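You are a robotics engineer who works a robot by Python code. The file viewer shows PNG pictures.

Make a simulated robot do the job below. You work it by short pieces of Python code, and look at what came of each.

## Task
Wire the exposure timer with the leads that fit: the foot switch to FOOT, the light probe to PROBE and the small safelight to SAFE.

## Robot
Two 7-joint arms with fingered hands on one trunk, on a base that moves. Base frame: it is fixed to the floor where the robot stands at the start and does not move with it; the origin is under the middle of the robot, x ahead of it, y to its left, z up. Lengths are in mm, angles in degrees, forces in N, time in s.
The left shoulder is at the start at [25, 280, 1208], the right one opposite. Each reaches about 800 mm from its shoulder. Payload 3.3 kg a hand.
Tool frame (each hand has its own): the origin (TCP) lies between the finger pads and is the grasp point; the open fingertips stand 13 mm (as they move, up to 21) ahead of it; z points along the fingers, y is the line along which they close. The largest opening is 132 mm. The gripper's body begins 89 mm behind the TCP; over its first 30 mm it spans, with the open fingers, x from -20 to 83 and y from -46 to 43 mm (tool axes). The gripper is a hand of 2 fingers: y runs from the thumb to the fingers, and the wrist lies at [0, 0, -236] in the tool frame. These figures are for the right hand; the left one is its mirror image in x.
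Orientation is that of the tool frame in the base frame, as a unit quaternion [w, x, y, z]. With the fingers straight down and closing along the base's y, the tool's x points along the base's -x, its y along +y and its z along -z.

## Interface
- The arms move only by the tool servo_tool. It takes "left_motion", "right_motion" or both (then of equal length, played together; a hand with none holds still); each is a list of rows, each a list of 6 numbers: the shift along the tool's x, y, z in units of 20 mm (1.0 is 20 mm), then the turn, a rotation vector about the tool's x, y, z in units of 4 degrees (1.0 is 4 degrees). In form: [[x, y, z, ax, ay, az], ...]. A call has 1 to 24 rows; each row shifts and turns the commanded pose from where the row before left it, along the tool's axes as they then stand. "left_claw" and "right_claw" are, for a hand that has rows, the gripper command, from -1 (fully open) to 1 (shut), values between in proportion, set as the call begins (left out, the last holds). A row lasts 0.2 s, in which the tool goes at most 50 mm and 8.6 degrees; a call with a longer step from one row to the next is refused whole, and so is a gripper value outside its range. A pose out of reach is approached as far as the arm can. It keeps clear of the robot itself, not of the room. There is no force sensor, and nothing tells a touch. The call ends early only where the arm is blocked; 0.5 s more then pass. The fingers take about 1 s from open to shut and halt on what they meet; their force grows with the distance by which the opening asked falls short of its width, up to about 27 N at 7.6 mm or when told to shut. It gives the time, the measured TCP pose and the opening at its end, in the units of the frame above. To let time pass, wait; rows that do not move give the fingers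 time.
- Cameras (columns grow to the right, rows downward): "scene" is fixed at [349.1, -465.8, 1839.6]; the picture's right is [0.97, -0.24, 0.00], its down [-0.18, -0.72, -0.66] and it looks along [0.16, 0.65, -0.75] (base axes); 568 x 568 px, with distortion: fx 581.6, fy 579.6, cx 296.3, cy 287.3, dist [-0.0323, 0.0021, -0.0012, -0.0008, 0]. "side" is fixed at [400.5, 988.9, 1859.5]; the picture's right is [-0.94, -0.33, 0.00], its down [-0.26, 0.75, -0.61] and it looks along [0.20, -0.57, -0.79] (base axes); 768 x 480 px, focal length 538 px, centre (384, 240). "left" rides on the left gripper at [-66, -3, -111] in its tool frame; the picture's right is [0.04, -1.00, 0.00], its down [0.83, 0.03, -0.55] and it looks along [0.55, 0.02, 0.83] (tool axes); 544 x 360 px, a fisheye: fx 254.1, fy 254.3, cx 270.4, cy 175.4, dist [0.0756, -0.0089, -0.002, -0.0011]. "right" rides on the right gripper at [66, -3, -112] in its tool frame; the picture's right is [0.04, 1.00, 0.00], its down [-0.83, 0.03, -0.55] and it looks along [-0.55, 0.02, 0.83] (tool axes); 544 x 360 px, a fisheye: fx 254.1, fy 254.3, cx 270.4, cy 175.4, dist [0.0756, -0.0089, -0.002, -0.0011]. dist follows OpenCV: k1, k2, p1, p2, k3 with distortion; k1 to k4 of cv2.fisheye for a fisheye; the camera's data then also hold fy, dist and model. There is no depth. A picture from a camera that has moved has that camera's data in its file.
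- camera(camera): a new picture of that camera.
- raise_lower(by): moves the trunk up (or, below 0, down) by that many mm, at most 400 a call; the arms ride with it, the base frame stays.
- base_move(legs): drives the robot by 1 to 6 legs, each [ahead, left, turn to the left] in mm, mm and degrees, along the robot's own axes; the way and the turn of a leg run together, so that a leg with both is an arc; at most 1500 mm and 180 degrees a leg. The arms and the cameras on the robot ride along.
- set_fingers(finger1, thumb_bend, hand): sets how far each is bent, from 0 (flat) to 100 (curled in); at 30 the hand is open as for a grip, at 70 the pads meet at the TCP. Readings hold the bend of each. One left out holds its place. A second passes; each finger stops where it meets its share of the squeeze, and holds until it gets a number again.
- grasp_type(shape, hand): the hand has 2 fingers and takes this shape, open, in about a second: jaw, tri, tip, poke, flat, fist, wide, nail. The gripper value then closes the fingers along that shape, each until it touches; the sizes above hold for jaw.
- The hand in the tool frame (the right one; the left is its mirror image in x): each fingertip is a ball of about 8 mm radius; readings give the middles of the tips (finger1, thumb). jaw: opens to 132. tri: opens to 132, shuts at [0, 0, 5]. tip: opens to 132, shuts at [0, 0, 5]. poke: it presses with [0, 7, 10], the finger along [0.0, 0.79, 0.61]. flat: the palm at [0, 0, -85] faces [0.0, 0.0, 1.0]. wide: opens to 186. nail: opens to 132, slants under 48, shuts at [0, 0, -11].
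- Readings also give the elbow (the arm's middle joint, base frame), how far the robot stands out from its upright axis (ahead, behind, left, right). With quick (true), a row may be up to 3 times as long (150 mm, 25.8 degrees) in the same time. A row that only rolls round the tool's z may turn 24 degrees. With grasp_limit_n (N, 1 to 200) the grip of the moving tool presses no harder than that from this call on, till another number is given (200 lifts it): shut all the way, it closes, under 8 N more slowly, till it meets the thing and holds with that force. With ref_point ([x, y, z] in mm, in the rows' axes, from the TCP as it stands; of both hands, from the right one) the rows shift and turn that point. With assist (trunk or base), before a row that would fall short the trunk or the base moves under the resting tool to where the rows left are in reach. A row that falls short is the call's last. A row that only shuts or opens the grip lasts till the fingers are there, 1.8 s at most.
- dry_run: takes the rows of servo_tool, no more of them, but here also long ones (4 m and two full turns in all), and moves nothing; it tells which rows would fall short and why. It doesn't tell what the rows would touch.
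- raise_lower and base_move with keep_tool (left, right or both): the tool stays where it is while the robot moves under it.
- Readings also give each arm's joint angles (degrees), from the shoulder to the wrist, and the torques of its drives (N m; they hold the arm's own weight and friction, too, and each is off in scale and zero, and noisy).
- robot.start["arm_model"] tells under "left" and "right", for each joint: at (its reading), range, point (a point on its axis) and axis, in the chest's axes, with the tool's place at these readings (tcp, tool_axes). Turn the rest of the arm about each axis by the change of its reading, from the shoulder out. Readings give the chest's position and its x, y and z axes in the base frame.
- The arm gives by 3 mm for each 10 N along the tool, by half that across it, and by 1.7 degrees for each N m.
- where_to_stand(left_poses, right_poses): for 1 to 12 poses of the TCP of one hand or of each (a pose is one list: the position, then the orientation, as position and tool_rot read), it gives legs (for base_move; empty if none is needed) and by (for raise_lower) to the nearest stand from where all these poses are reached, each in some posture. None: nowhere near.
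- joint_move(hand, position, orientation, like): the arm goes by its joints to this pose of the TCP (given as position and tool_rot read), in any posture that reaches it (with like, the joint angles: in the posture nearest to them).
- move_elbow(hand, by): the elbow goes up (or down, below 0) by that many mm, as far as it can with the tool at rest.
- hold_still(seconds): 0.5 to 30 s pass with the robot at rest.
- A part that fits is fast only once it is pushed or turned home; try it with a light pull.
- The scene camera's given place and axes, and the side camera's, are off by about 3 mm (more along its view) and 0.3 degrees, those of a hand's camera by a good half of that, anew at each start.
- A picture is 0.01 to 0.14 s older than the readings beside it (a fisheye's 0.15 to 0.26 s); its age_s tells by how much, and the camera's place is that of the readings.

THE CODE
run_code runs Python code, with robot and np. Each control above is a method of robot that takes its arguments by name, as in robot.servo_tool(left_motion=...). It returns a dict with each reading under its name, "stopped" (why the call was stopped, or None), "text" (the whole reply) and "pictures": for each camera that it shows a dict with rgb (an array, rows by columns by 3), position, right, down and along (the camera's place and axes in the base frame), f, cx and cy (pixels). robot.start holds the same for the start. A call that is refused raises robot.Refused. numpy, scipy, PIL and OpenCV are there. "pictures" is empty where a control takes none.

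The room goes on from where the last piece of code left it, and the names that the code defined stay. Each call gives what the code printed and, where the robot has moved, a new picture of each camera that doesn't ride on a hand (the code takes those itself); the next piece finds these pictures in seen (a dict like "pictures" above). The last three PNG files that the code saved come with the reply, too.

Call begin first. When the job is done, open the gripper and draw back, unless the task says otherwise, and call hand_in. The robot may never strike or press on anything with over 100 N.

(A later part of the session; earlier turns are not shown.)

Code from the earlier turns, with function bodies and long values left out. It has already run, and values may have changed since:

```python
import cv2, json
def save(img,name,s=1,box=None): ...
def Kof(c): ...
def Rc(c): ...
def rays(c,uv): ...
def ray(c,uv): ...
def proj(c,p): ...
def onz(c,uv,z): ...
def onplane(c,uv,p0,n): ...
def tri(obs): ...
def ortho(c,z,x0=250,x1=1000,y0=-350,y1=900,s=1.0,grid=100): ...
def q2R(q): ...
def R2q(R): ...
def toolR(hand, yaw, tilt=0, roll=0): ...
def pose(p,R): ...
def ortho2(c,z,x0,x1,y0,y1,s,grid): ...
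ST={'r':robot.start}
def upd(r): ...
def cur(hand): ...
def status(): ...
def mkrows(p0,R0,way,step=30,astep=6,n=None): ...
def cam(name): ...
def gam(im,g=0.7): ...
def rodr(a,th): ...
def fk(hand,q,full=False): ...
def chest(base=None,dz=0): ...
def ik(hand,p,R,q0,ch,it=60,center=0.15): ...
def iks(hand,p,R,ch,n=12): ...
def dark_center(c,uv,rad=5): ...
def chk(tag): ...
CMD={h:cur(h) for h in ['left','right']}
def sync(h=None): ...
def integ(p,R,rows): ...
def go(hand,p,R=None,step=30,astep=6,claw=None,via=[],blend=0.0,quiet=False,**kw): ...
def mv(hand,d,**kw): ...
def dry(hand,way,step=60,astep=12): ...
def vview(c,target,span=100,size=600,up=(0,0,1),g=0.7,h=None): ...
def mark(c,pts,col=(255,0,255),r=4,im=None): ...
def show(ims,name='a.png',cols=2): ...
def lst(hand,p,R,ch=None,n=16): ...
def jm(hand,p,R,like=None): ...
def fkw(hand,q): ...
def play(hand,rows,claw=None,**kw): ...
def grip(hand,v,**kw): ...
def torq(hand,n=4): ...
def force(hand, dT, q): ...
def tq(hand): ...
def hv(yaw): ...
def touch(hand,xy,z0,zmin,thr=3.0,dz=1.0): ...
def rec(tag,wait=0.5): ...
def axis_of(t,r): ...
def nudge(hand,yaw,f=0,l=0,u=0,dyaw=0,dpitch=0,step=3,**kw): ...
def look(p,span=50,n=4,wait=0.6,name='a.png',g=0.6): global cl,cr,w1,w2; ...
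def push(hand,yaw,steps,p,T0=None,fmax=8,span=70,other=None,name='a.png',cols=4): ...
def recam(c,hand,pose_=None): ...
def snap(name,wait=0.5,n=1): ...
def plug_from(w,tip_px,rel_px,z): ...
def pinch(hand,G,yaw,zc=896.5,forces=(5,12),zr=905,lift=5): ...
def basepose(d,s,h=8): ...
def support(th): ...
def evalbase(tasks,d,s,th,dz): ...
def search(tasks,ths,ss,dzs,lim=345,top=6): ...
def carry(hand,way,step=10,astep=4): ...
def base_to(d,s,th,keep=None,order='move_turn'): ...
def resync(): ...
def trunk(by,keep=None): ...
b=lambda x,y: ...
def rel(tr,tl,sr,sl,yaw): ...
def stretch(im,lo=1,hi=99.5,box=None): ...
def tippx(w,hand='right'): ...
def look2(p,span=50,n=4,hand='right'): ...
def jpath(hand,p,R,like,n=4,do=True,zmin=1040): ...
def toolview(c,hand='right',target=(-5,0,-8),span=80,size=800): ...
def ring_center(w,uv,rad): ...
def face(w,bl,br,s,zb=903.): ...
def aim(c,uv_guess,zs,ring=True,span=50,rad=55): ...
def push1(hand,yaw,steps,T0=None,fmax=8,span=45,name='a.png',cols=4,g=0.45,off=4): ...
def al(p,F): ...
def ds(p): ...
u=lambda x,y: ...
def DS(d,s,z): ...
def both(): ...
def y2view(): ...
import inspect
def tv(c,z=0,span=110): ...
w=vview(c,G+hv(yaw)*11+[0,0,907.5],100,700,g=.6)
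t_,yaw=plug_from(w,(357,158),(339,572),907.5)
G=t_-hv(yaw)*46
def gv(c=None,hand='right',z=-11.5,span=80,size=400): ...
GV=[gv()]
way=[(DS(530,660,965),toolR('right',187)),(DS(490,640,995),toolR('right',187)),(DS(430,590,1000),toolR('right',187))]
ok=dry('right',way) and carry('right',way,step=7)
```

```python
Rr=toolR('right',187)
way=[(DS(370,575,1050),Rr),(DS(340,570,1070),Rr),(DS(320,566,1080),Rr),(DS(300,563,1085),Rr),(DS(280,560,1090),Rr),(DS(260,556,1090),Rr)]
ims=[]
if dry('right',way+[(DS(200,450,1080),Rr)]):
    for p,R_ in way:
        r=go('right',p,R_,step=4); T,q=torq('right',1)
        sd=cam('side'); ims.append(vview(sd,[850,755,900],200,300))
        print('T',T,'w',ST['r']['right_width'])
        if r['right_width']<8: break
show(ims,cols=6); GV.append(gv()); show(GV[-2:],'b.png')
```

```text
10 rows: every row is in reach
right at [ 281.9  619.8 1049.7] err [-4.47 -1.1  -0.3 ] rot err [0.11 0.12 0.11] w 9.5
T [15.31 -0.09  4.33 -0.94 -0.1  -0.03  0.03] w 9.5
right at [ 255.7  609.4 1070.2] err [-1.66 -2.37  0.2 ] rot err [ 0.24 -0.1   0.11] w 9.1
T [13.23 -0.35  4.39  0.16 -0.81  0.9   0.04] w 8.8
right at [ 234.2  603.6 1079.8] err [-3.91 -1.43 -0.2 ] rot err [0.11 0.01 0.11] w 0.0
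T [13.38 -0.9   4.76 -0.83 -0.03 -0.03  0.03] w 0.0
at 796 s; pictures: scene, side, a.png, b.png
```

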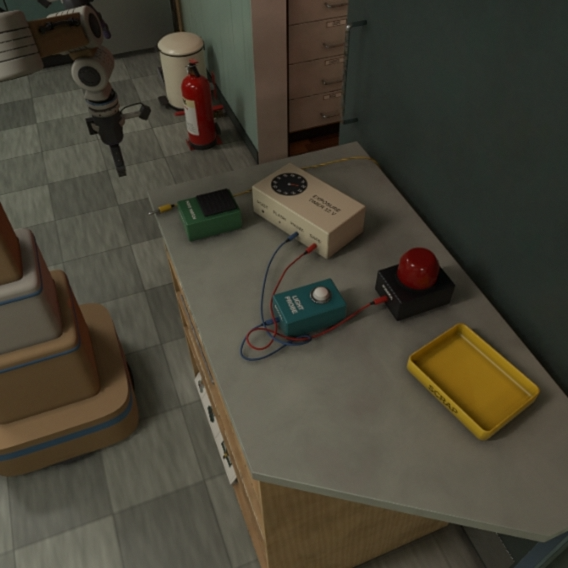

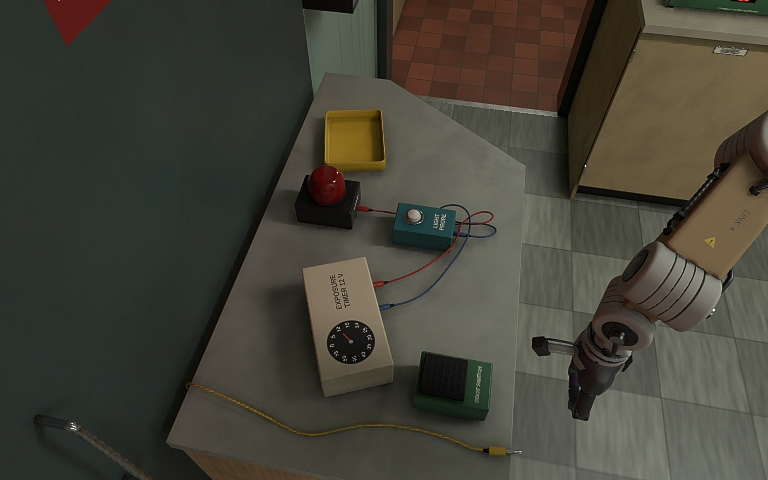

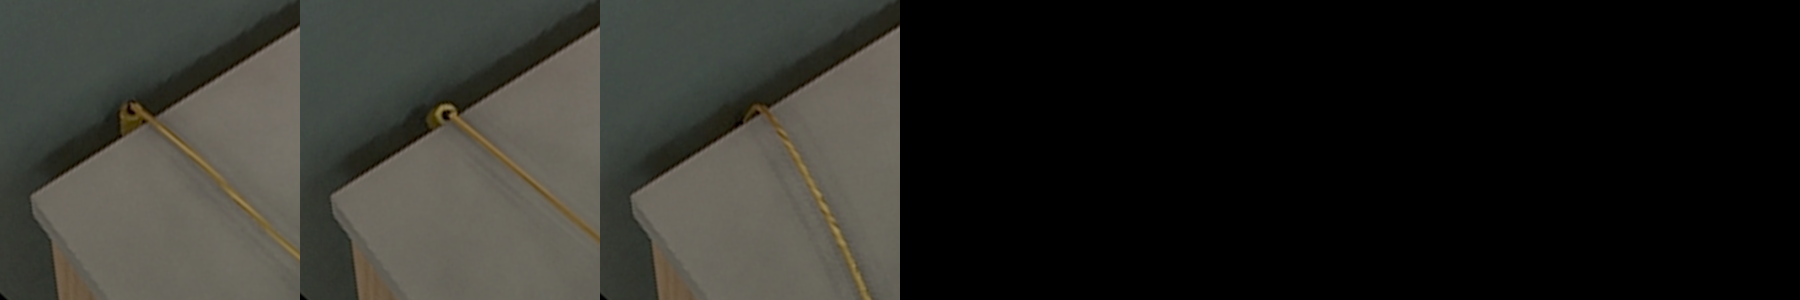

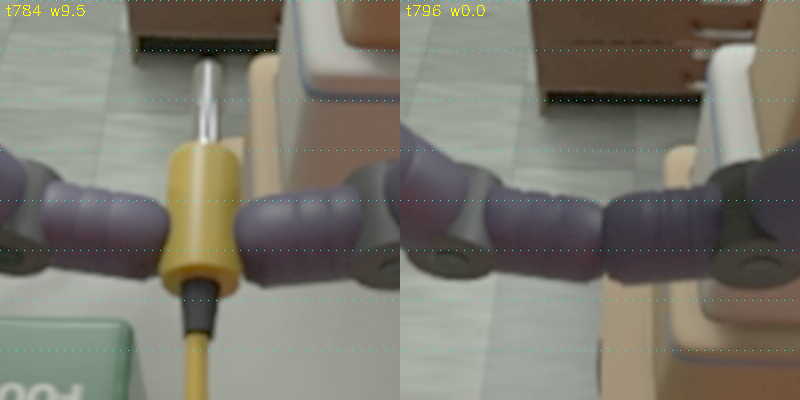

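```python
grip('right',0.66,grasp_limit_n=200)
base_to(80,900,0); trunk(50)
sd=cam('side'); save(ortho2(sd,907.5,230,900,600,860,1.6,50),'a.png')
def Ru(e,psi):
    e=np.radians(e);psi=np.radians(psi); u=-np.cos(e)*hv(8)+[0,0,np.sin(e)]; z0=-np.sin(e)*hv(8)+[0,0,-np.cos(e)]
    z=np.cos(psi)*z0+np.sin(psi)*hv(98); x=-u; return np.c_[x,np.cross(z,x),z]
def arc(e,r,s=630): return DS(968-r*np.cos(np.radians(e)),s,900+r*np.sin(np.radians(e)))
WA=[(DS(385,645,920),Ru(0,0)),(arc(10,585,640),Ru(8,0)),(arc(25,585),Ru(20,30)),(arc(40,585),Ru(38,75)),(arc(55,585),Ru(55,125)),(arc(68,590),Ru(68,165)),(arc(74,600),Ru(78,175)),(arc(75,680),Ru(80,178)),(arc(75,740),Ru(82,178))]
q=np.array(ST['r']['right_joint angles'])
for p,R_ in WA:
    q,e,m,pts=ik('right',p,R_,q,chest(),it=40); print(ds(p),np.round(q),round(e,1),round(m),'elbow',ds(pts[3]),'wrist',ds(pts[5]))
status()
```

```text
right claw 0.66 w 21.8 [69.0, 53.0] [[-0.5, 18.8, -10.4], [-0.4, -19.9, -10.8]]
legs [[174.4, 88.2, 0.0]] -> d,s,th 84.73669827002843 898.248624806236 -0.09999999999999964 stopped None []
trunk [-36.6, 903.9, 1425.7] None
[385. 645. 920.] [  66.   35. -107.   99.  -63.  -24. -119.] 0.0 21 elbow [ 334.4   472.25 1316.05] wrist [ 385.03  645.07 1156.28]
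[ 391.89  640.   1001.58] [  85.   34. -114.  104.  -68.   -3. -111.] 0.0 16 elbow [ 359.23  476.32 1391.38] wrist [ 424.8   640.07 1235.57]
[ 437.81  630.   1147.23] [ 103.   46. -118.   86.  -65.   45. -132.] 0.0 19 elbow [ 322.83  425.65 1462.55] wrist [ 507.88  511.91 1339.55]
[ 519.86  630.   1276.03] [  93.   49. -112.   57.  -33.   91. -100.] 0.0 24 elbow [ 315.92  414.72 1424.15] wrist [ 557.6   401.76 1324.3 ]
[ 632.46  630.   1379.2 ] [ 40.  41. -11.  72. -47.  43. -76.] 0.0 37 elbow [ 270.39  432.54 1270.51] wrist [ 521.51  436.37 1301.54]
[ 746.98  630.   1447.04] [ 39.  16.  -5.  89. -15. -11. -70.] 0.0 39 elbow [ 305.29  540.31 1226.3 ] wrist [ 535.41  568.75 1361.6 ]
[ 802.62  630.   1476.76] [ 54.  13. -15.  80.  -3. -28. -69.] 0.0 36 elbow [ 352.23  559.69 1279.33] wrist [ 572.42  609.31 1427.88]
[ 792.    630.   1556.83] [ 65.  15. -19.  81.  -3. -43. -64.] 0.0 38 elbow [ 374.81  553.6  1330.81] wrist [ 559.49  621.66 1515.89]
[ 776.47  630.   1614.79] [ 75.  15. -18.  80. -13. -51. -57.] 0.0 38 elbow [ 385.67  549.58 1375.85] wrist [ 542.67  621.68 1582.  ]
left [ 385.1 1047.2 1250.7] z [ 0.2  -0.06 -0.98] x [ 0.94 -0.26  0.21] w 130.7 q [111.9, 7.6, -93.6, 84.3, -84.1, 11.8, 54.6] elb [205.3, 1233.1, 1534.1]
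right [ 393.3  714.9 1128.8] z [-0.  0. -1.] x [ 0.99  0.12 -0.  ] w 21.9 q [98.2, 31.6, -100.3, 96.0, -83.1, 6.2, -114.9] elb [294.4, 536.7, 1456.2]
base [-41.3, 901.2, 7.9] chest [-36.9, 904.0, 1425.4] trunk [-707.0, 54.0] t 803.4 stopped None
at 803 s; pictures: scene, side, a.png
```

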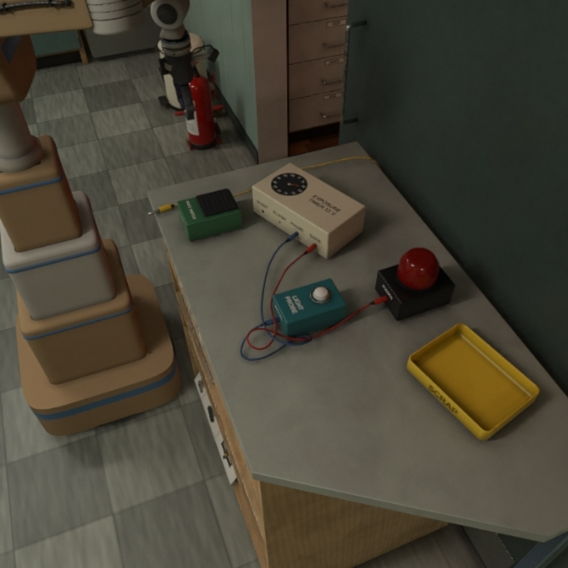

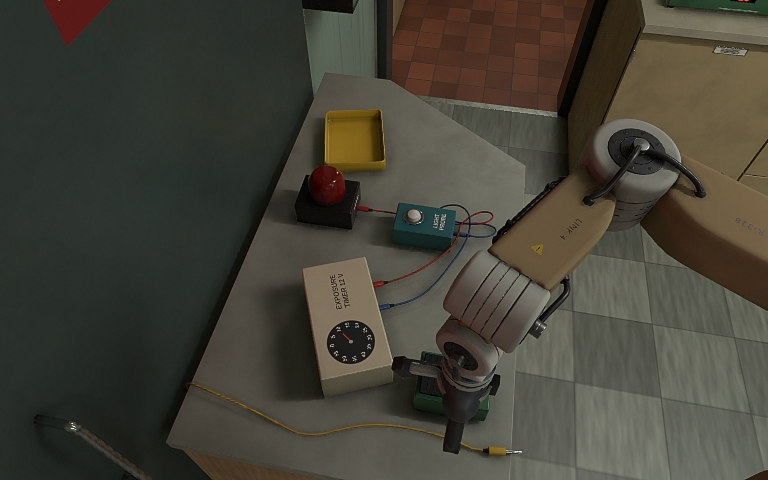

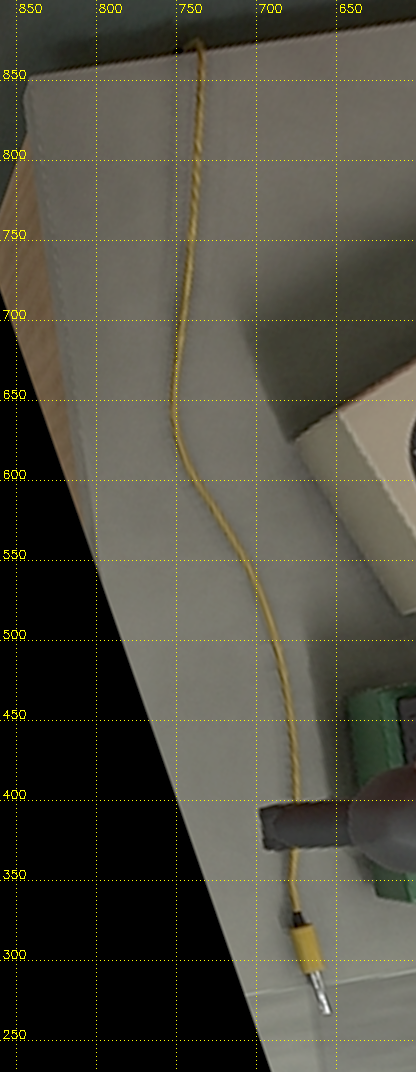

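```python
go('right',np.array([295,668,985.]),toolR('right',189),via=[(np.array([310,680,1060.]),toolR('right',189))],step=18)
c=snap('right',0.6,n=3); save(ortho2(c,907.5,240,400,570,730,4.0,10),'a.png'); save(gam(c['rgb'],.7),'b.png'); print(c['position'])
```

```text
right at [298.2 667.5 985.8] err [ 3.2 -0.5  0.8] rot err [0.23 0.02 0.06] w 21.9
[ 359.72  681.29 1097.  ]
at 808 s; pictures: scene, side, a.png, b.png
```

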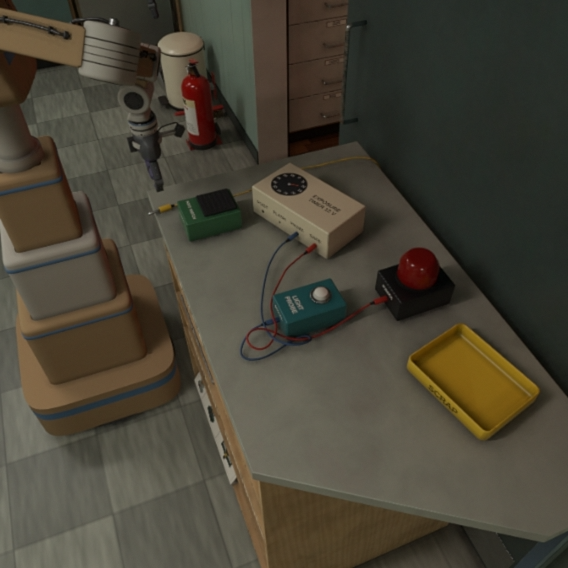

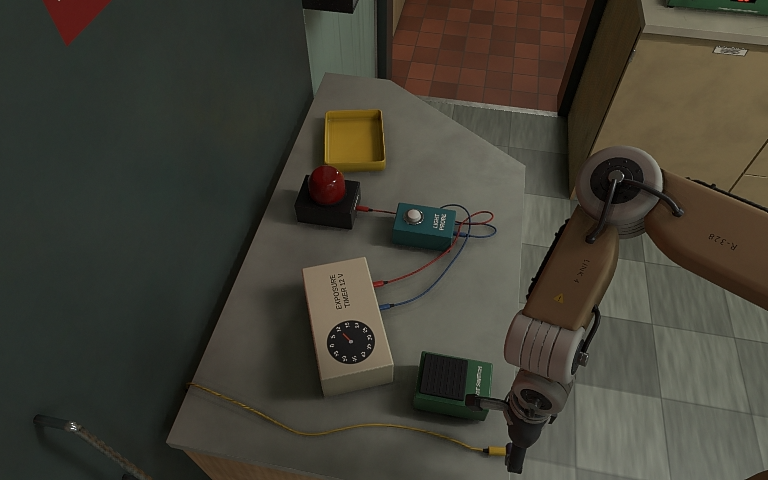

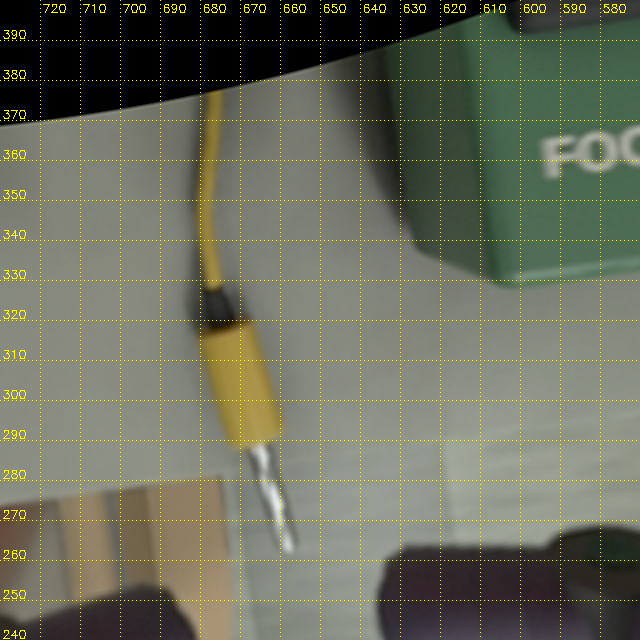

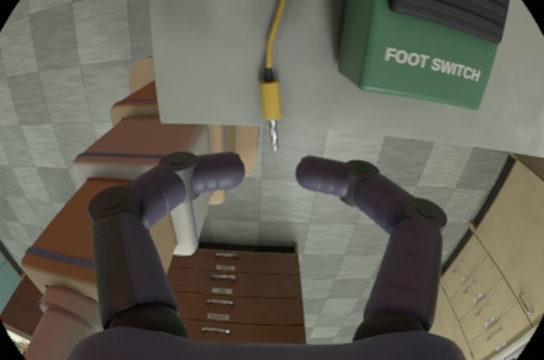

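```python
yaw=192.5; G=np.array([262,657.5,0])-hv(196.5)*46
go('right',G+[0,0,960],toolR('right',yaw),step=8); T0,q=torq('right',1)
for z in (940,922):
    go('right',G+[0,0,z],toolR('right',yaw),step=5); T,q=torq('right',1); print(force('right',T-T0,q))
c=snap('right',0.6,n=3); w=vview(c,G+hv(yaw)*11+[0,0,907.5],100,700,g=.6); save(w['rgb'],'a.png'); save(gam(c['rgb'],.7),'b.png'); print(proj(w,np.array([G+hv(196.5)*46+[0,0,907.5],G-hv(196.5)*22+[0,0,907.5],G+[0,0,907.5]])))
```

```text
right at [307.8 670.3 959.1] err [ 1.69 -0.26 -0.9 ] rot err [0.22 0.14 0.02] w 21.9
right at [305.9 672.1 940.6] err [-0.21  1.54  0.6 ] rot err [0.23 0.02 0.02] w 21.9
[ 0.16  0.   -0.06]
right at [306.6 672.2 922.5] err [0.49 1.64 0.5 ] rot err [0.22 0.14 0.02] w 21.9
[0.13 0.06 0.31]
[[337.98 163.23]
 [351.49 572.5 ]
 [346.38 417.85]]
at 813 s; pictures: scene, side, a.png, b.png
```

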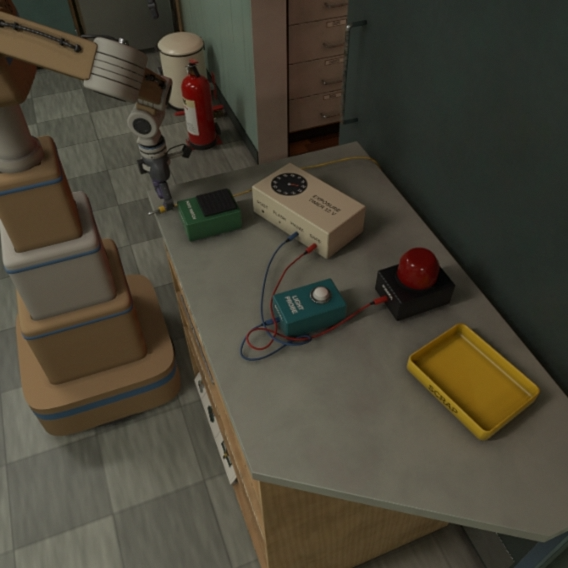

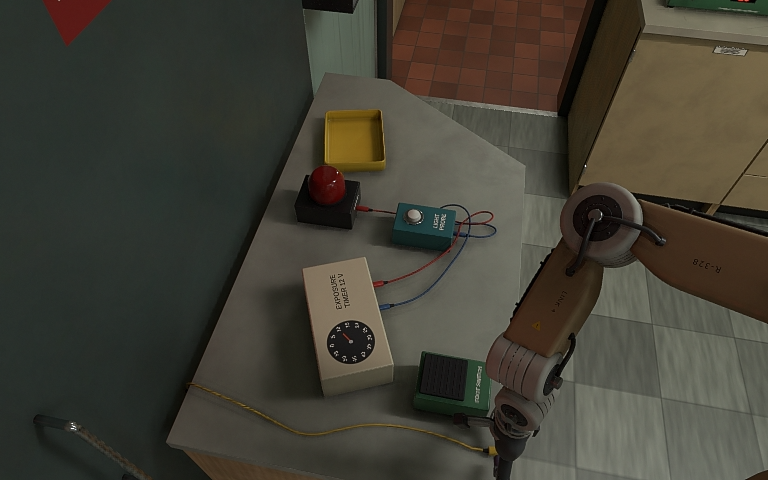

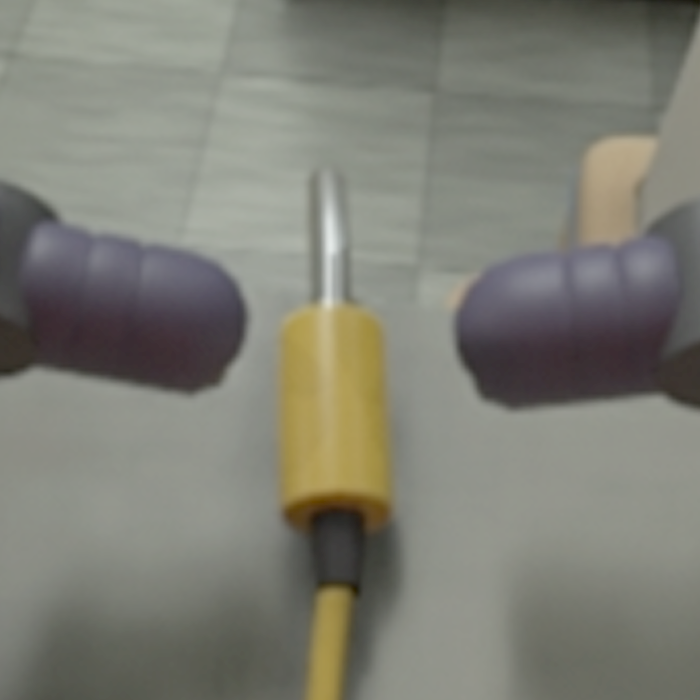

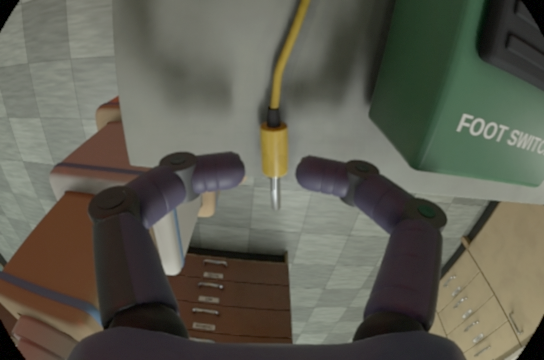

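```python
t_,yw=plug_from(w,(326,175),(338,586),907.5)
G=t_-hv(yw)*46; yaw=193.5
T0=pinch('right',G,yaw,zc=896.5,forces=(5,12),zr=907.5)
GV=[gv()]; save(GV[0],'b.png')
```

```text
tip [264.86 656.3  907.5 ] relief [329.33 675.62 907.5 ] len 67.29762612053933 yaw -163.31181264223991
right at [310.1 671.3 909.3] err [1.17 1.79 0.8 ] rot err [0.23 0.03 0.17] w 21.9
  z 899.0 meas 899.9 F [-0.01 -0.27  0.66]
  z 898.0 meas 897.4 F [-0.09 -0.32  1.35]
  z 897.0 meas 897.0 F [0.06 0.09 0.27]
  z 896.0 meas 896.8 F [-0.25 -0.21  1.71]
  z 895.0 meas 896.5 F [-0.81  0.22  5.23]
down z 896.5 w 22.7 [[-0.5, 18.8, -10.4], [-0.4, -19.9, -10.8]] F [-0.74  0.26  3.18]
right claw 1 w 13.5 [72.0, 57.0] [[0.2, 14.0, -11.1], [-0.3, -15.5, -10.7]]
f5 z 896.9 w 12.7 [[-0.8, 12.3, -11.8], [-0.1, -15.0, -12.1]] F [0.83 0.2  1.68]
right claw 1 w 11.5 [73.0, 56.0] [[-0.4, 12.3, -12.7], [0.4, -14.5, -12.2]]
f12 z 897.1 w 10.7 [[-0.4, 12.3, -12.7], [0.4, -14.5, -12.2]] F [0.01 0.03 2.47]
lift z 904.9 w 10.1 [[-0.2, 12.2, -11.0], [0.4, -14.5, -12.2]] F [ 0.01 -0.08  0.1 ]
at 829 s; pictures: scene, side, a.png, b.png
```

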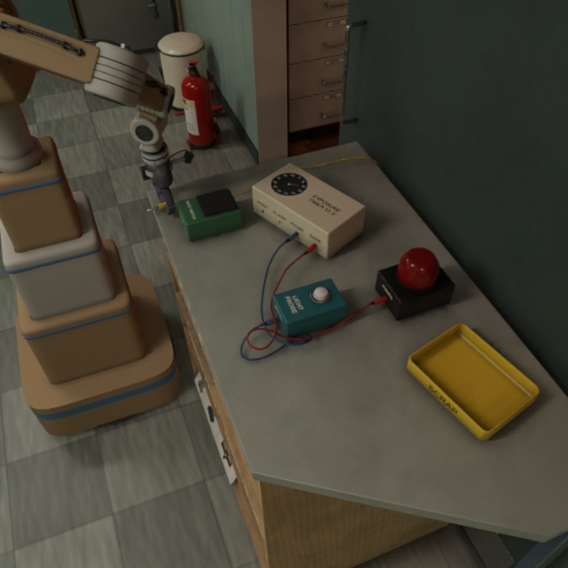

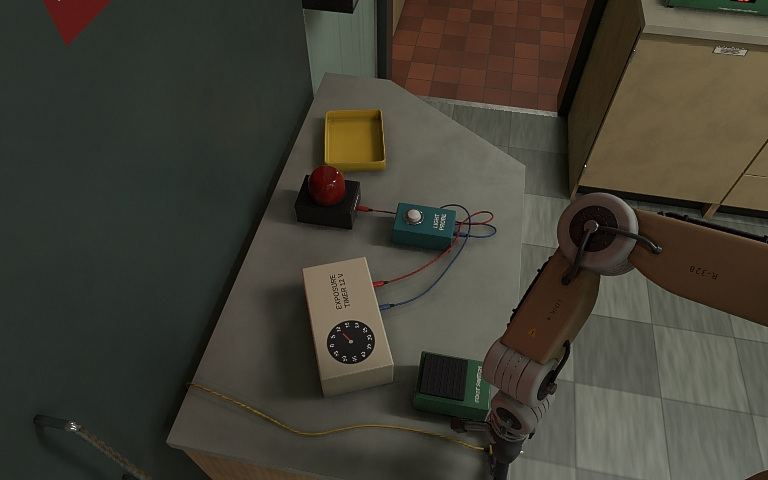

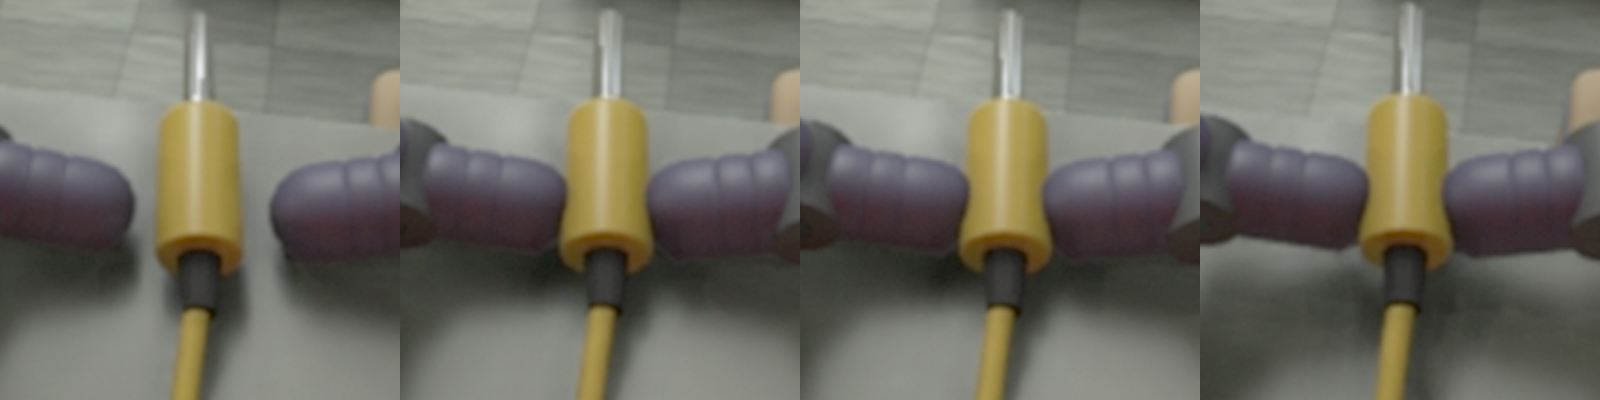

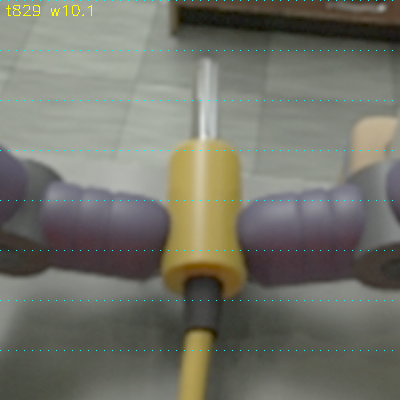

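```python
p,R_=CMD['right']
go('right',p+[-3,3,30],toolR('right',191),step=6); go('right',DS(402,632,990),toolR('right',189),step=10)
r_=565
WA=[(arc(16,r_,635),Ru(12,8)),(arc(28,r_),Ru(22,35)),(arc(40,r_),Ru(34,80)),(arc(50,r_),Ru(46,120)),(arc(60,r_),Ru(58,150)),(arc(68,r_),Ru(68,168)),(arc(74,r_+20),Ru(78,176)),(arc(75,680),Ru(80,178)),(arc(75,740),Ru(82,178))]
for k in (3,5,7,9): dry('right',WA[:k])
for p,R_ in WA: print(ds(p),R_[:,2])
GV.append(gv()); show(GV)
```

```text
right at [307.7 674.6 934.8] err [ 1.77  2.09 -0.2 ] rot err [0.23 0.02 0.14] w 10.1
right at [312.2 681.6 989.9] err [ 2.07 -0.2  -0.1 ] rot err [ 0.33  0.14 -0.17] w 10.1
9 rows: every row is in reach
16 rows: every row is in reach
20 rows: every row is in reach
23 rows: every row is in reach
[ 424.89  635.   1055.74] [-0.22  0.11 -0.97]
[ 469.13  630.   1165.25] [-0.38  0.53 -0.76]
[ 535.18  630.   1263.17] [-0.23  0.96 -0.14]
[ 604.83  630.   1332.82] [0.24 0.91 0.35]
[ 685.5  630.  1389.3] [0.66 0.6  0.46]
[ 756.35  630.   1423.86] [0.87 0.33 0.37]
[ 806.75  630.   1462.34] [0.96 0.2  0.21]
[ 792.    630.   1556.83] [0.97 0.17 0.17]
[ 776.47  630.   1614.79] [0.98 0.17 0.14]
at 833 s; pictures: scene, side, a.png
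```

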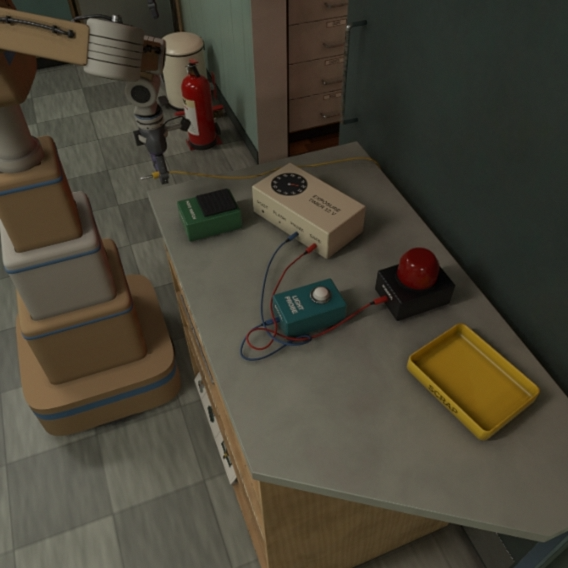

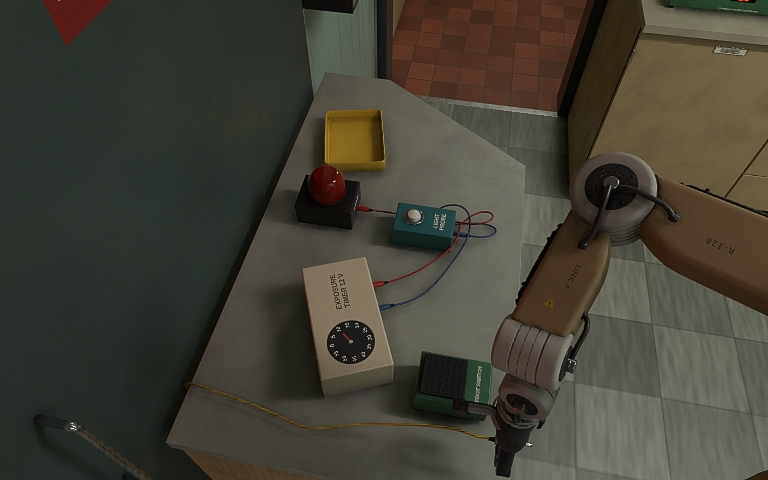

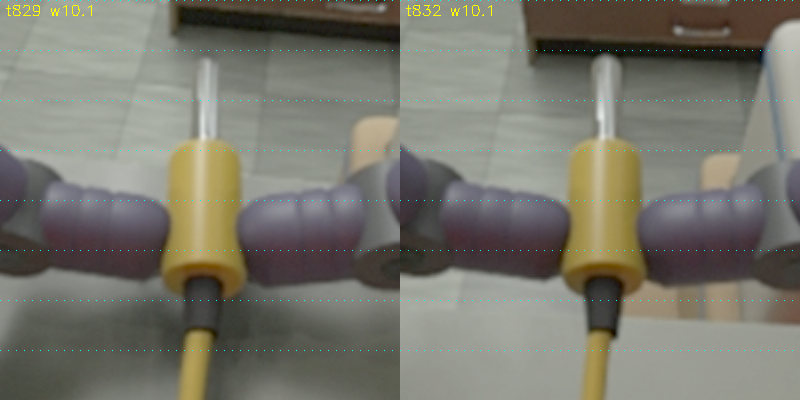

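```python
for p,R_ in WA[:4]:
    r=go('right',p,R_,step=10,astep=3.5); GV.append(gv()); print(ST['r']['right_joint angles'])
    if r['stopped'] or ST['r']['right_width']<8.5: break
show(GV[-4:],cols=4); status()
```

```text
right at [ 333.6  687.8 1055.3] err [ 1.22 -0.15 -0.44] rot err [ 0.15 -0.21  0.1 ] w 10.1
[93.0, 39.0, -111.5, 97.7, -69.4, 13.6, -121.1]
right at [ 379.6  688.7 1166.5] err [ 2.71 -0.46  1.25] rot err [-0.06 -0.05  0.11] w 10.1
[102.8, 39.7, -120.3, 70.2, -69.5, 56.9, -140.9]
right at [ 443.   698.5 1263.2] err [0.7  0.15 0.03] rot err [ 0.07 -0.13  0.09] w 10.1
[88.8, 41.0, -112.1, 41.5, -56.2, 98.5, -129.0]
right at [ 513.1  709.6 1332.5] err [ 1.84  1.56 -0.32] rot err [ 0.09 -0.07  0.21] w 10.1
[49.9, 35.2, -7.1, 42.6, -85.4, 48.0, -122.1]
left [ 385.3 1046.6 1250.8] z [ 0.2  -0.06 -0.98] x [ 0.94 -0.26  0.21] w 130.7 q [112.0, 7.8, -93.6, 84.3, -84.1, 11.9, 54.5] elb [206.3, 1234.0, 1532.5]
right [ 513.2  709.4 1332.8] z [0.23 0.91 0.35] x [ 0.69  0.1  -0.72] w 10.1 q [49.9, 35.2, -7.1, 42.6, -85.4, 48.0, -122.1] elb [235.0, 495.2, 1291.7]
base [-41.3, 901.2, 7.9] chest [-37.2, 903.7, 1422.4] trunk [-707.0, 54.0] t 846.5 stopped None
at 846 s; pictures: scene, side, a.png
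```

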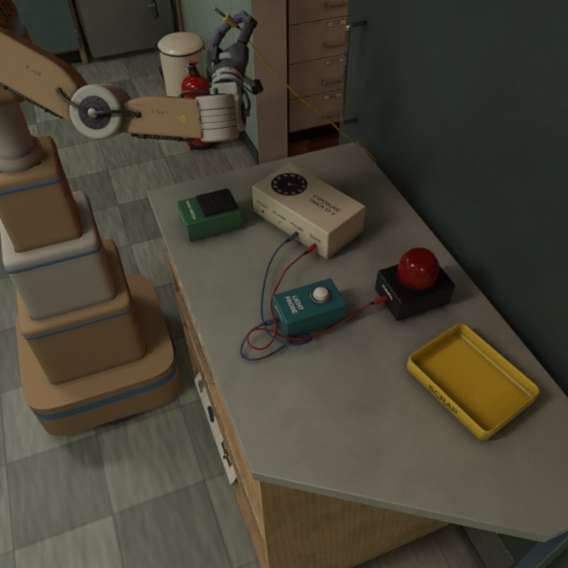

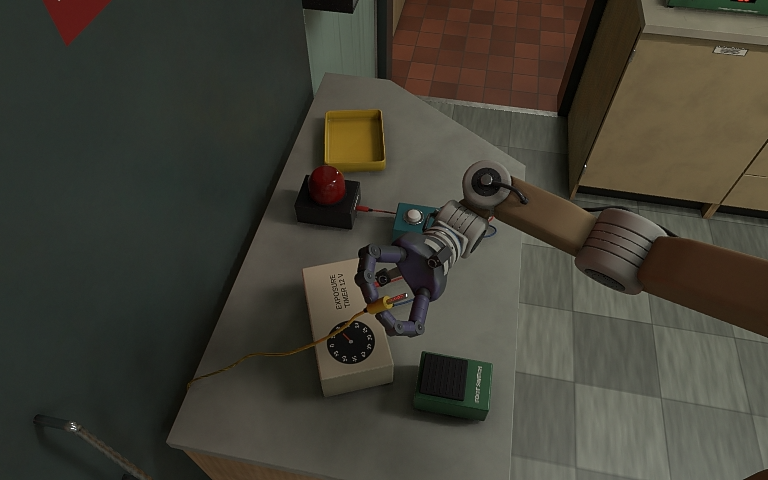

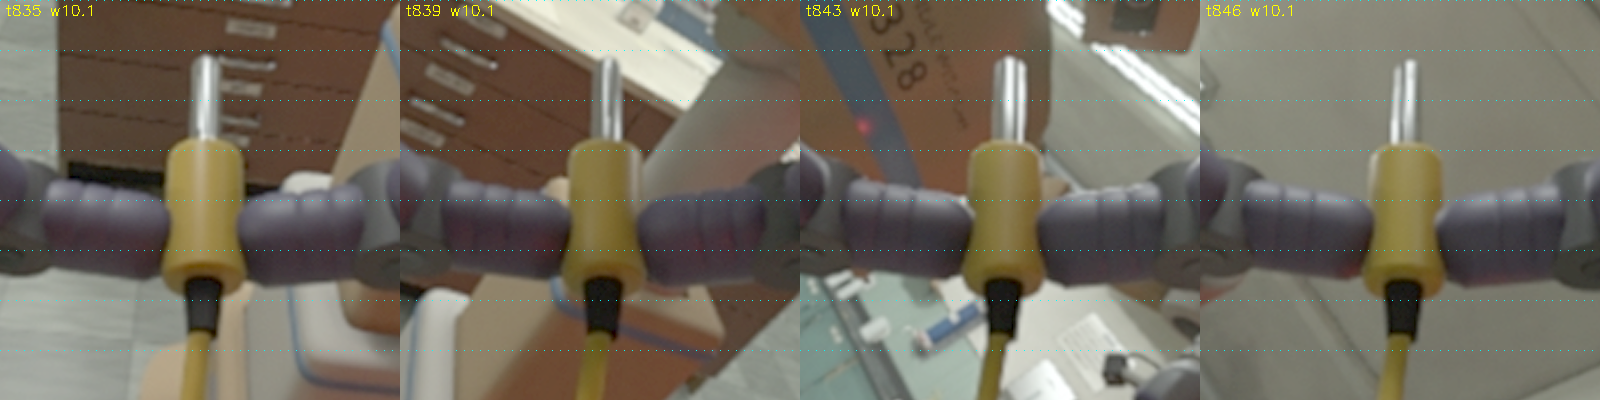

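```python
ims=[]
if dry('right',WA[4:]):
    r=go('right',WA[6][0],WA[6][1],via=WA[4:6],step=12,astep=4); GV.append(gv())
    Rt=Ru(80,178); base_p=DS(825,620,1470)
    if dry('right',[(base_p,Rt),(base_p+[0,0,130],Rt)]):
        go('right',base_p,Rt,step=6); T0,q=torq('right',1); ims.append(vview(cam('side'),[860,745,910],200,300))
        for k in range(1,9):
            r=go('right',base_p+[0,0,15*k],Rt,step=5,quiet=True); T,q=tq('right'); f=force('right',T-T0,q)
            ims.append(vview(cam('side'),[860,745,910],200,300)); print(k,f,r['right_width'])
            if np.linalg.norm(f)>2.5 or r['right_width']<8.5 or r['stopped']: break
show(ims,cols=5); GV.append(gv()); show(GV[-2:],'b.png'); status()
```

```text
10 rows: every row is in reach
right at [ 710.9  739.  1463.2] err [-0.32  2.85  0.86] rot err [ 0.08 -0.18  0.09] w 10.0
4 rows: every row is in reach
right at [ 730.4  730.8 1470.6] err [-0.28  2.02  0.6 ] rot err [ 0.13 -0.15  0.11] w 10.0
1 [-0.85 -0.06 -0.17] 9.5
2 [-3.15 -0.1  -0.88] 9.1
left [ 385.2 1047.5 1250.8] z [ 0.2  -0.06 -0.98] x [ 0.94 -0.26  0.21] w 130.7 q [112.0, 7.7, -93.5, 84.4, -84.2, 11.9, 54.6] elb [203.8, 1234.1, 1532.4]
right [ 731.3  729.4 1501.7] z [0.97 0.17 0.18] x [ 0.18  0.03 -0.98] w 9.1 q [61.2, -8.8, 16.3, 72.3, -6.8, -32.9, -104.3] elb [274.4, 700.9, 1309.4]
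base [-41.3, 901.2, 7.9] chest [-37.7, 905.0, 1424.0] trunk [-707.0, 54.0] t 856.8 stopped None
at 857 s; pictures: scene, side, a.png, b.png
```

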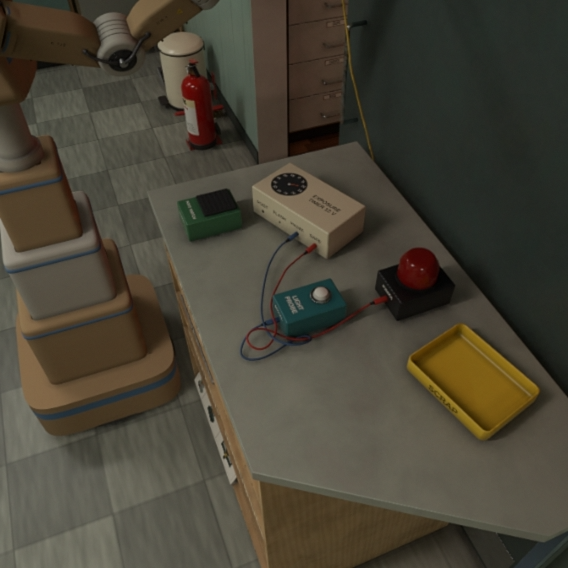

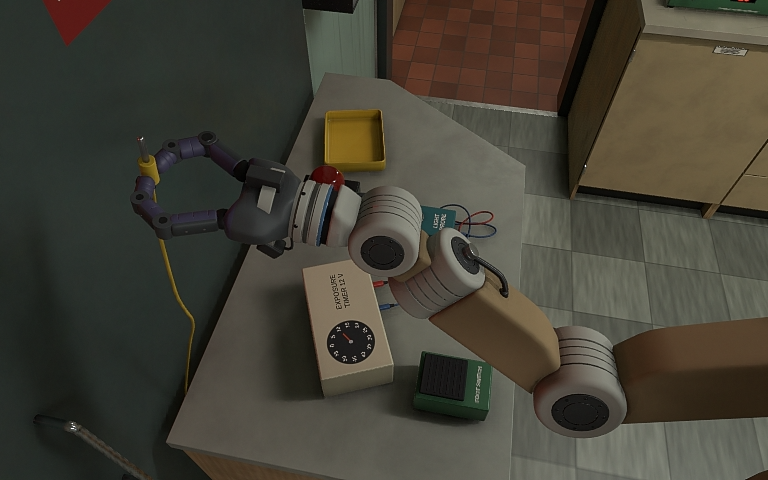

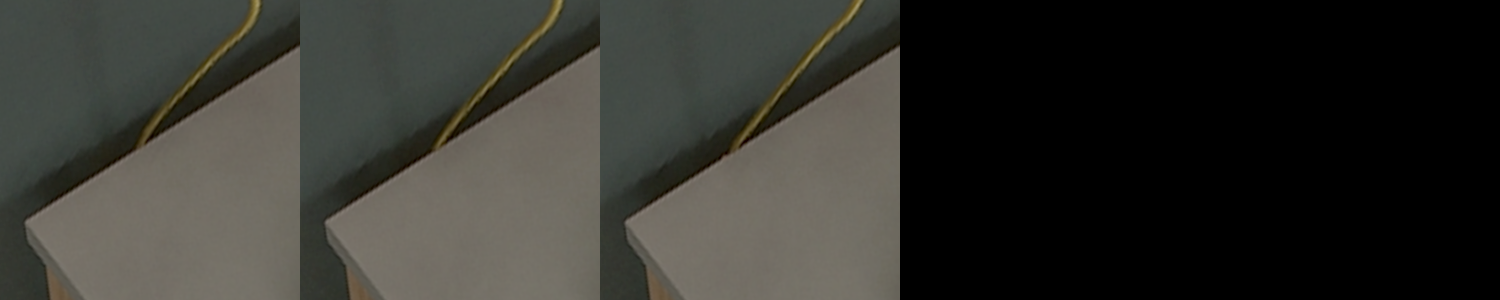

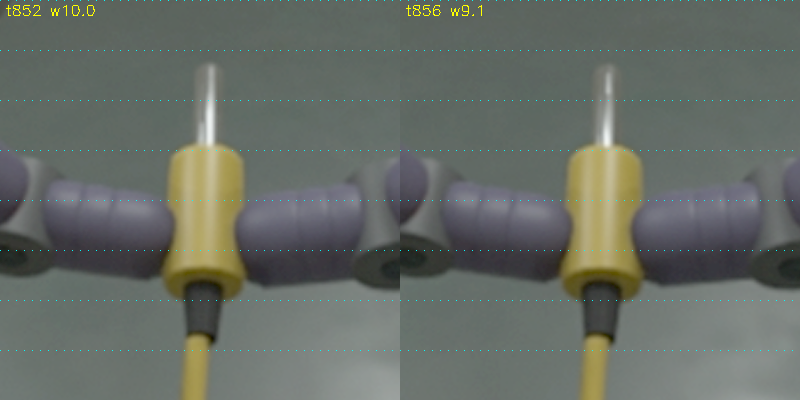

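```python
ims=[]; T0,q=tq('right')
for k in range(3,11):
    r=go('right',base_p+[0,0,15*k],Rt,step=5,quiet=True); T,q=tq('right'); f=force('right',T-T0,q)
    ims.append(vview(cam('side'),[860,745,920],200,300)); print(k,f,T-T0,r['right_width'])
    if f[2]<-2.2 or r['right_width']<8 or r['stopped']: break
show(ims,cols=4); GV.append(gv()); show(GV[-2:],'b.png'); status()
```

```text
3 [-1.85 -0.07 -0.45] [ 0.18  0.51  0.39 -0.2  -0.02  0.04 -0.01] 9.1
4 [-4.03 -0.27 -1.06] [ 1.28  0.39  0.06 -0.32  0.1  -0.03  0.01] 9.0
5 [-1.09 -0.12 -0.08] [ 0.62  0.68 -0.12 -0.2   0.01 -0.12  0.04] 9.0
6 [-6.1  -0.73 -1.6 ] [ 1.11  0.69  0.17 -0.69  0.    0.03  0.03] 9.0
7 [-0.59 -0.01  0.18] [ 0.4  -0.08  0.28 -0.22  0.04 -0.12  0.01] 9.8
8 [-3.06 -0.45 -0.71] [ 0.51 -0.14  0.15 -0.43  0.02 -0.01  0.03] 9.8
9 [-5.29 -0.43 -1.4 ] [ 1.35  0.9   0.7  -0.72 -0.01  0.    0.03] 9.8
10 [-2.33  0.12 -0.37] [ 0.82  0.46  0.36 -0.43  0.12 -0.07  0.08] 9.8
left [ 385.3 1047.4 1250.8] z [ 0.2  -0.06 -0.98] x [ 0.94 -0.26  0.21] w 130.7 q [111.9, 7.7, -93.6, 84.5, -84.1, 11.7, 54.7] elb [205.1, 1234.3, 1532.6]
right [ 729.2  731.  1619.3] z [0.97 0.17 0.18] x [ 0.17  0.03 -0.98] w 9.8 q [78.7, -6.5, 13.2, 62.7, -1.5, -40.6, -103.6] elb [300.0, 696.2, 1394.9]
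base [-41.3, 901.2, 7.9] chest [-37.2, 905.4, 1425.2] trunk [-707.0, 54.0] t 866.6 stopped None
at 867 s; pictures: scene, side, a.png, b.png
```

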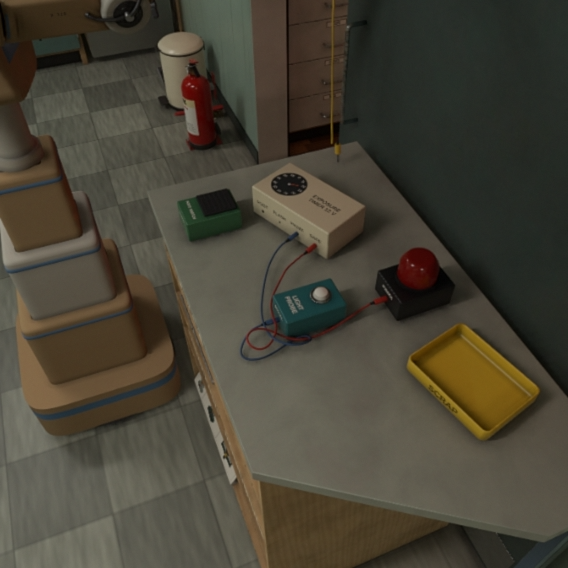

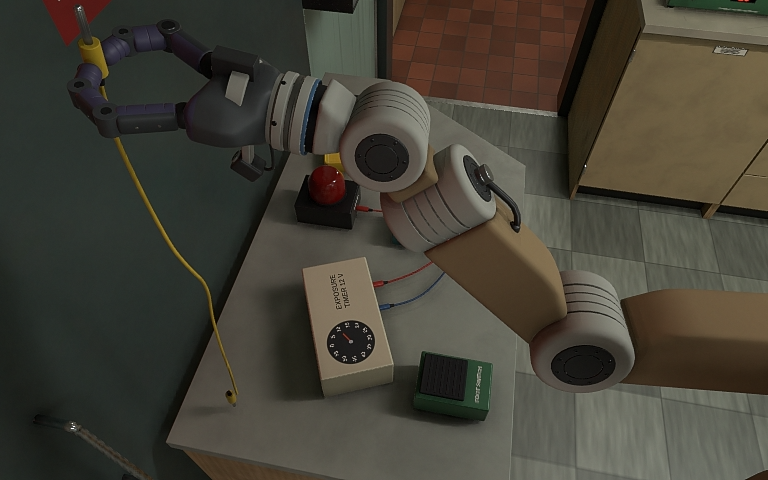

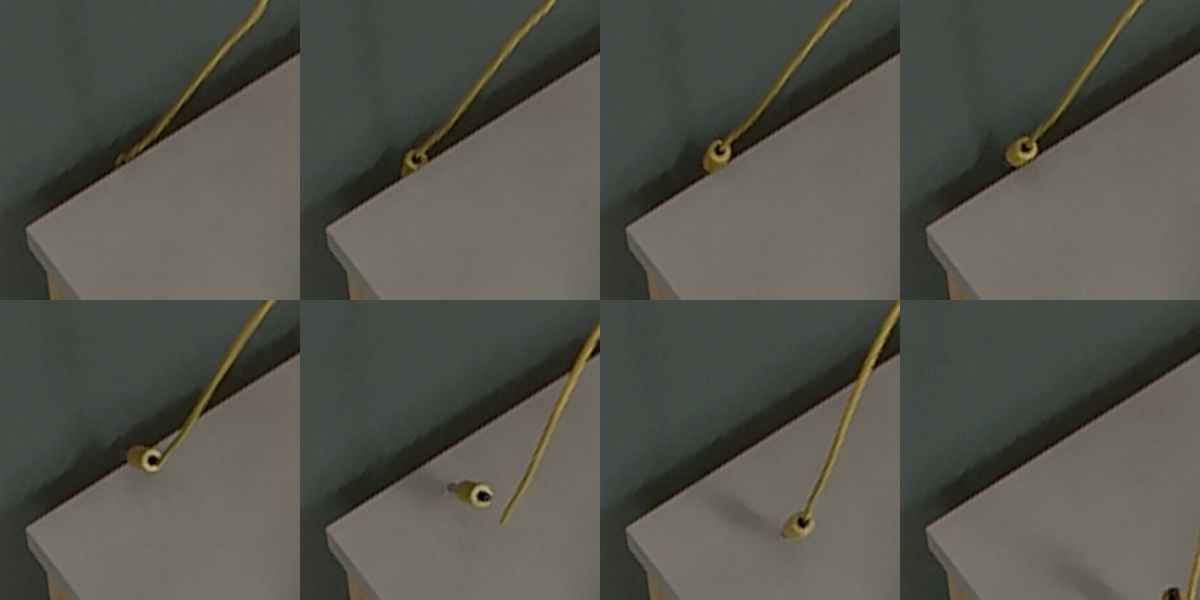

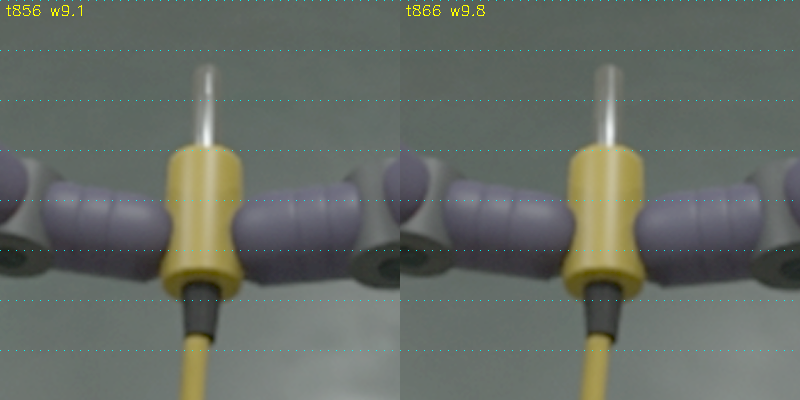

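```python
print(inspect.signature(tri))
sc,sd=seen['scene'],seen['side']
try: print('body',tri([sc,sd],[(337.5,149),(231,396)]))
except Exception as e: print(e)
R85=toolR('right',8,88)
way=[(DS(800,620,1680),R85),(DS(760,620,1725),R85),(DS(660,540,1725),R85),(DS(585,420,1725),R85)]
dn=[(DS(585,420,1600),R85),(DS(500,420,1520),R85),(DS(430,420,1350),toolR('right',8,60))]
print(dry('right',way),dry('right',way+dn))
```

```text
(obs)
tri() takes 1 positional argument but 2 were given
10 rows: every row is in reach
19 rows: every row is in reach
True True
at 871 s; pictures: scene, side
```

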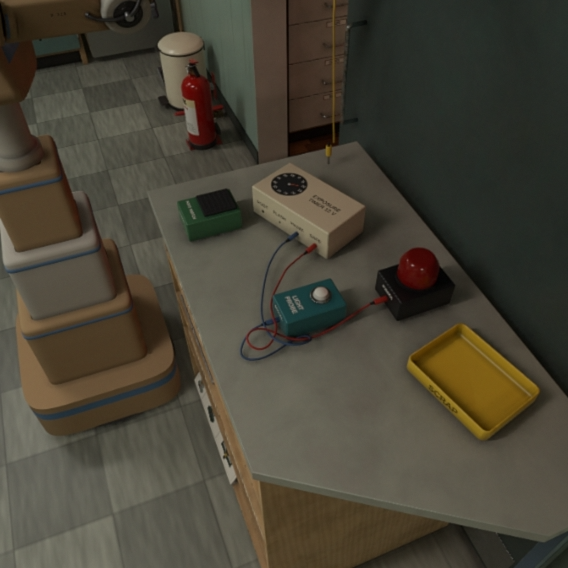

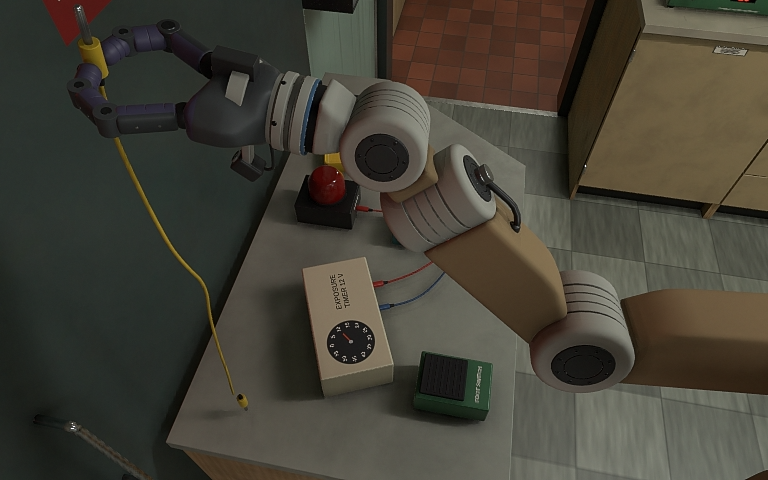

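```python
sc,sd=seen['scene'],seen['side']
print('tip',tri([(sc,(329,163)),(sd,(246.5,408.5))]))
p,R_=CMD['right']; go('right',p-[0,0,28],R_,step=4); upd(robot.hold_still(seconds=1.5))
ims=[vview(cam('scene'),[725,725,930],200,300)]
go('right',DS(815,620,1640),R85,step=3)
for i in range(4):
    upd(robot.hold_still(seconds=0.5)); ims.append(vview(cam('scene'),[725,725,950],200,300))
show(ims,cols=5)
```

```text
tip (array([742.11, 744.64, 911.82]), array([3.41, 3.41]))
right at [ 731.6  731.3 1593.9] err [0.92 2.52 1.9 ] rot err [ 0.13 -0.15  0.11] w 9.3
right at [ 721.1  731.2 1642.1] err [0.32 3.81 2.1 ] rot err [-0.09 -0.14  0.19] w 9.3
at 884 s; pictures: scene, side, a.png
```

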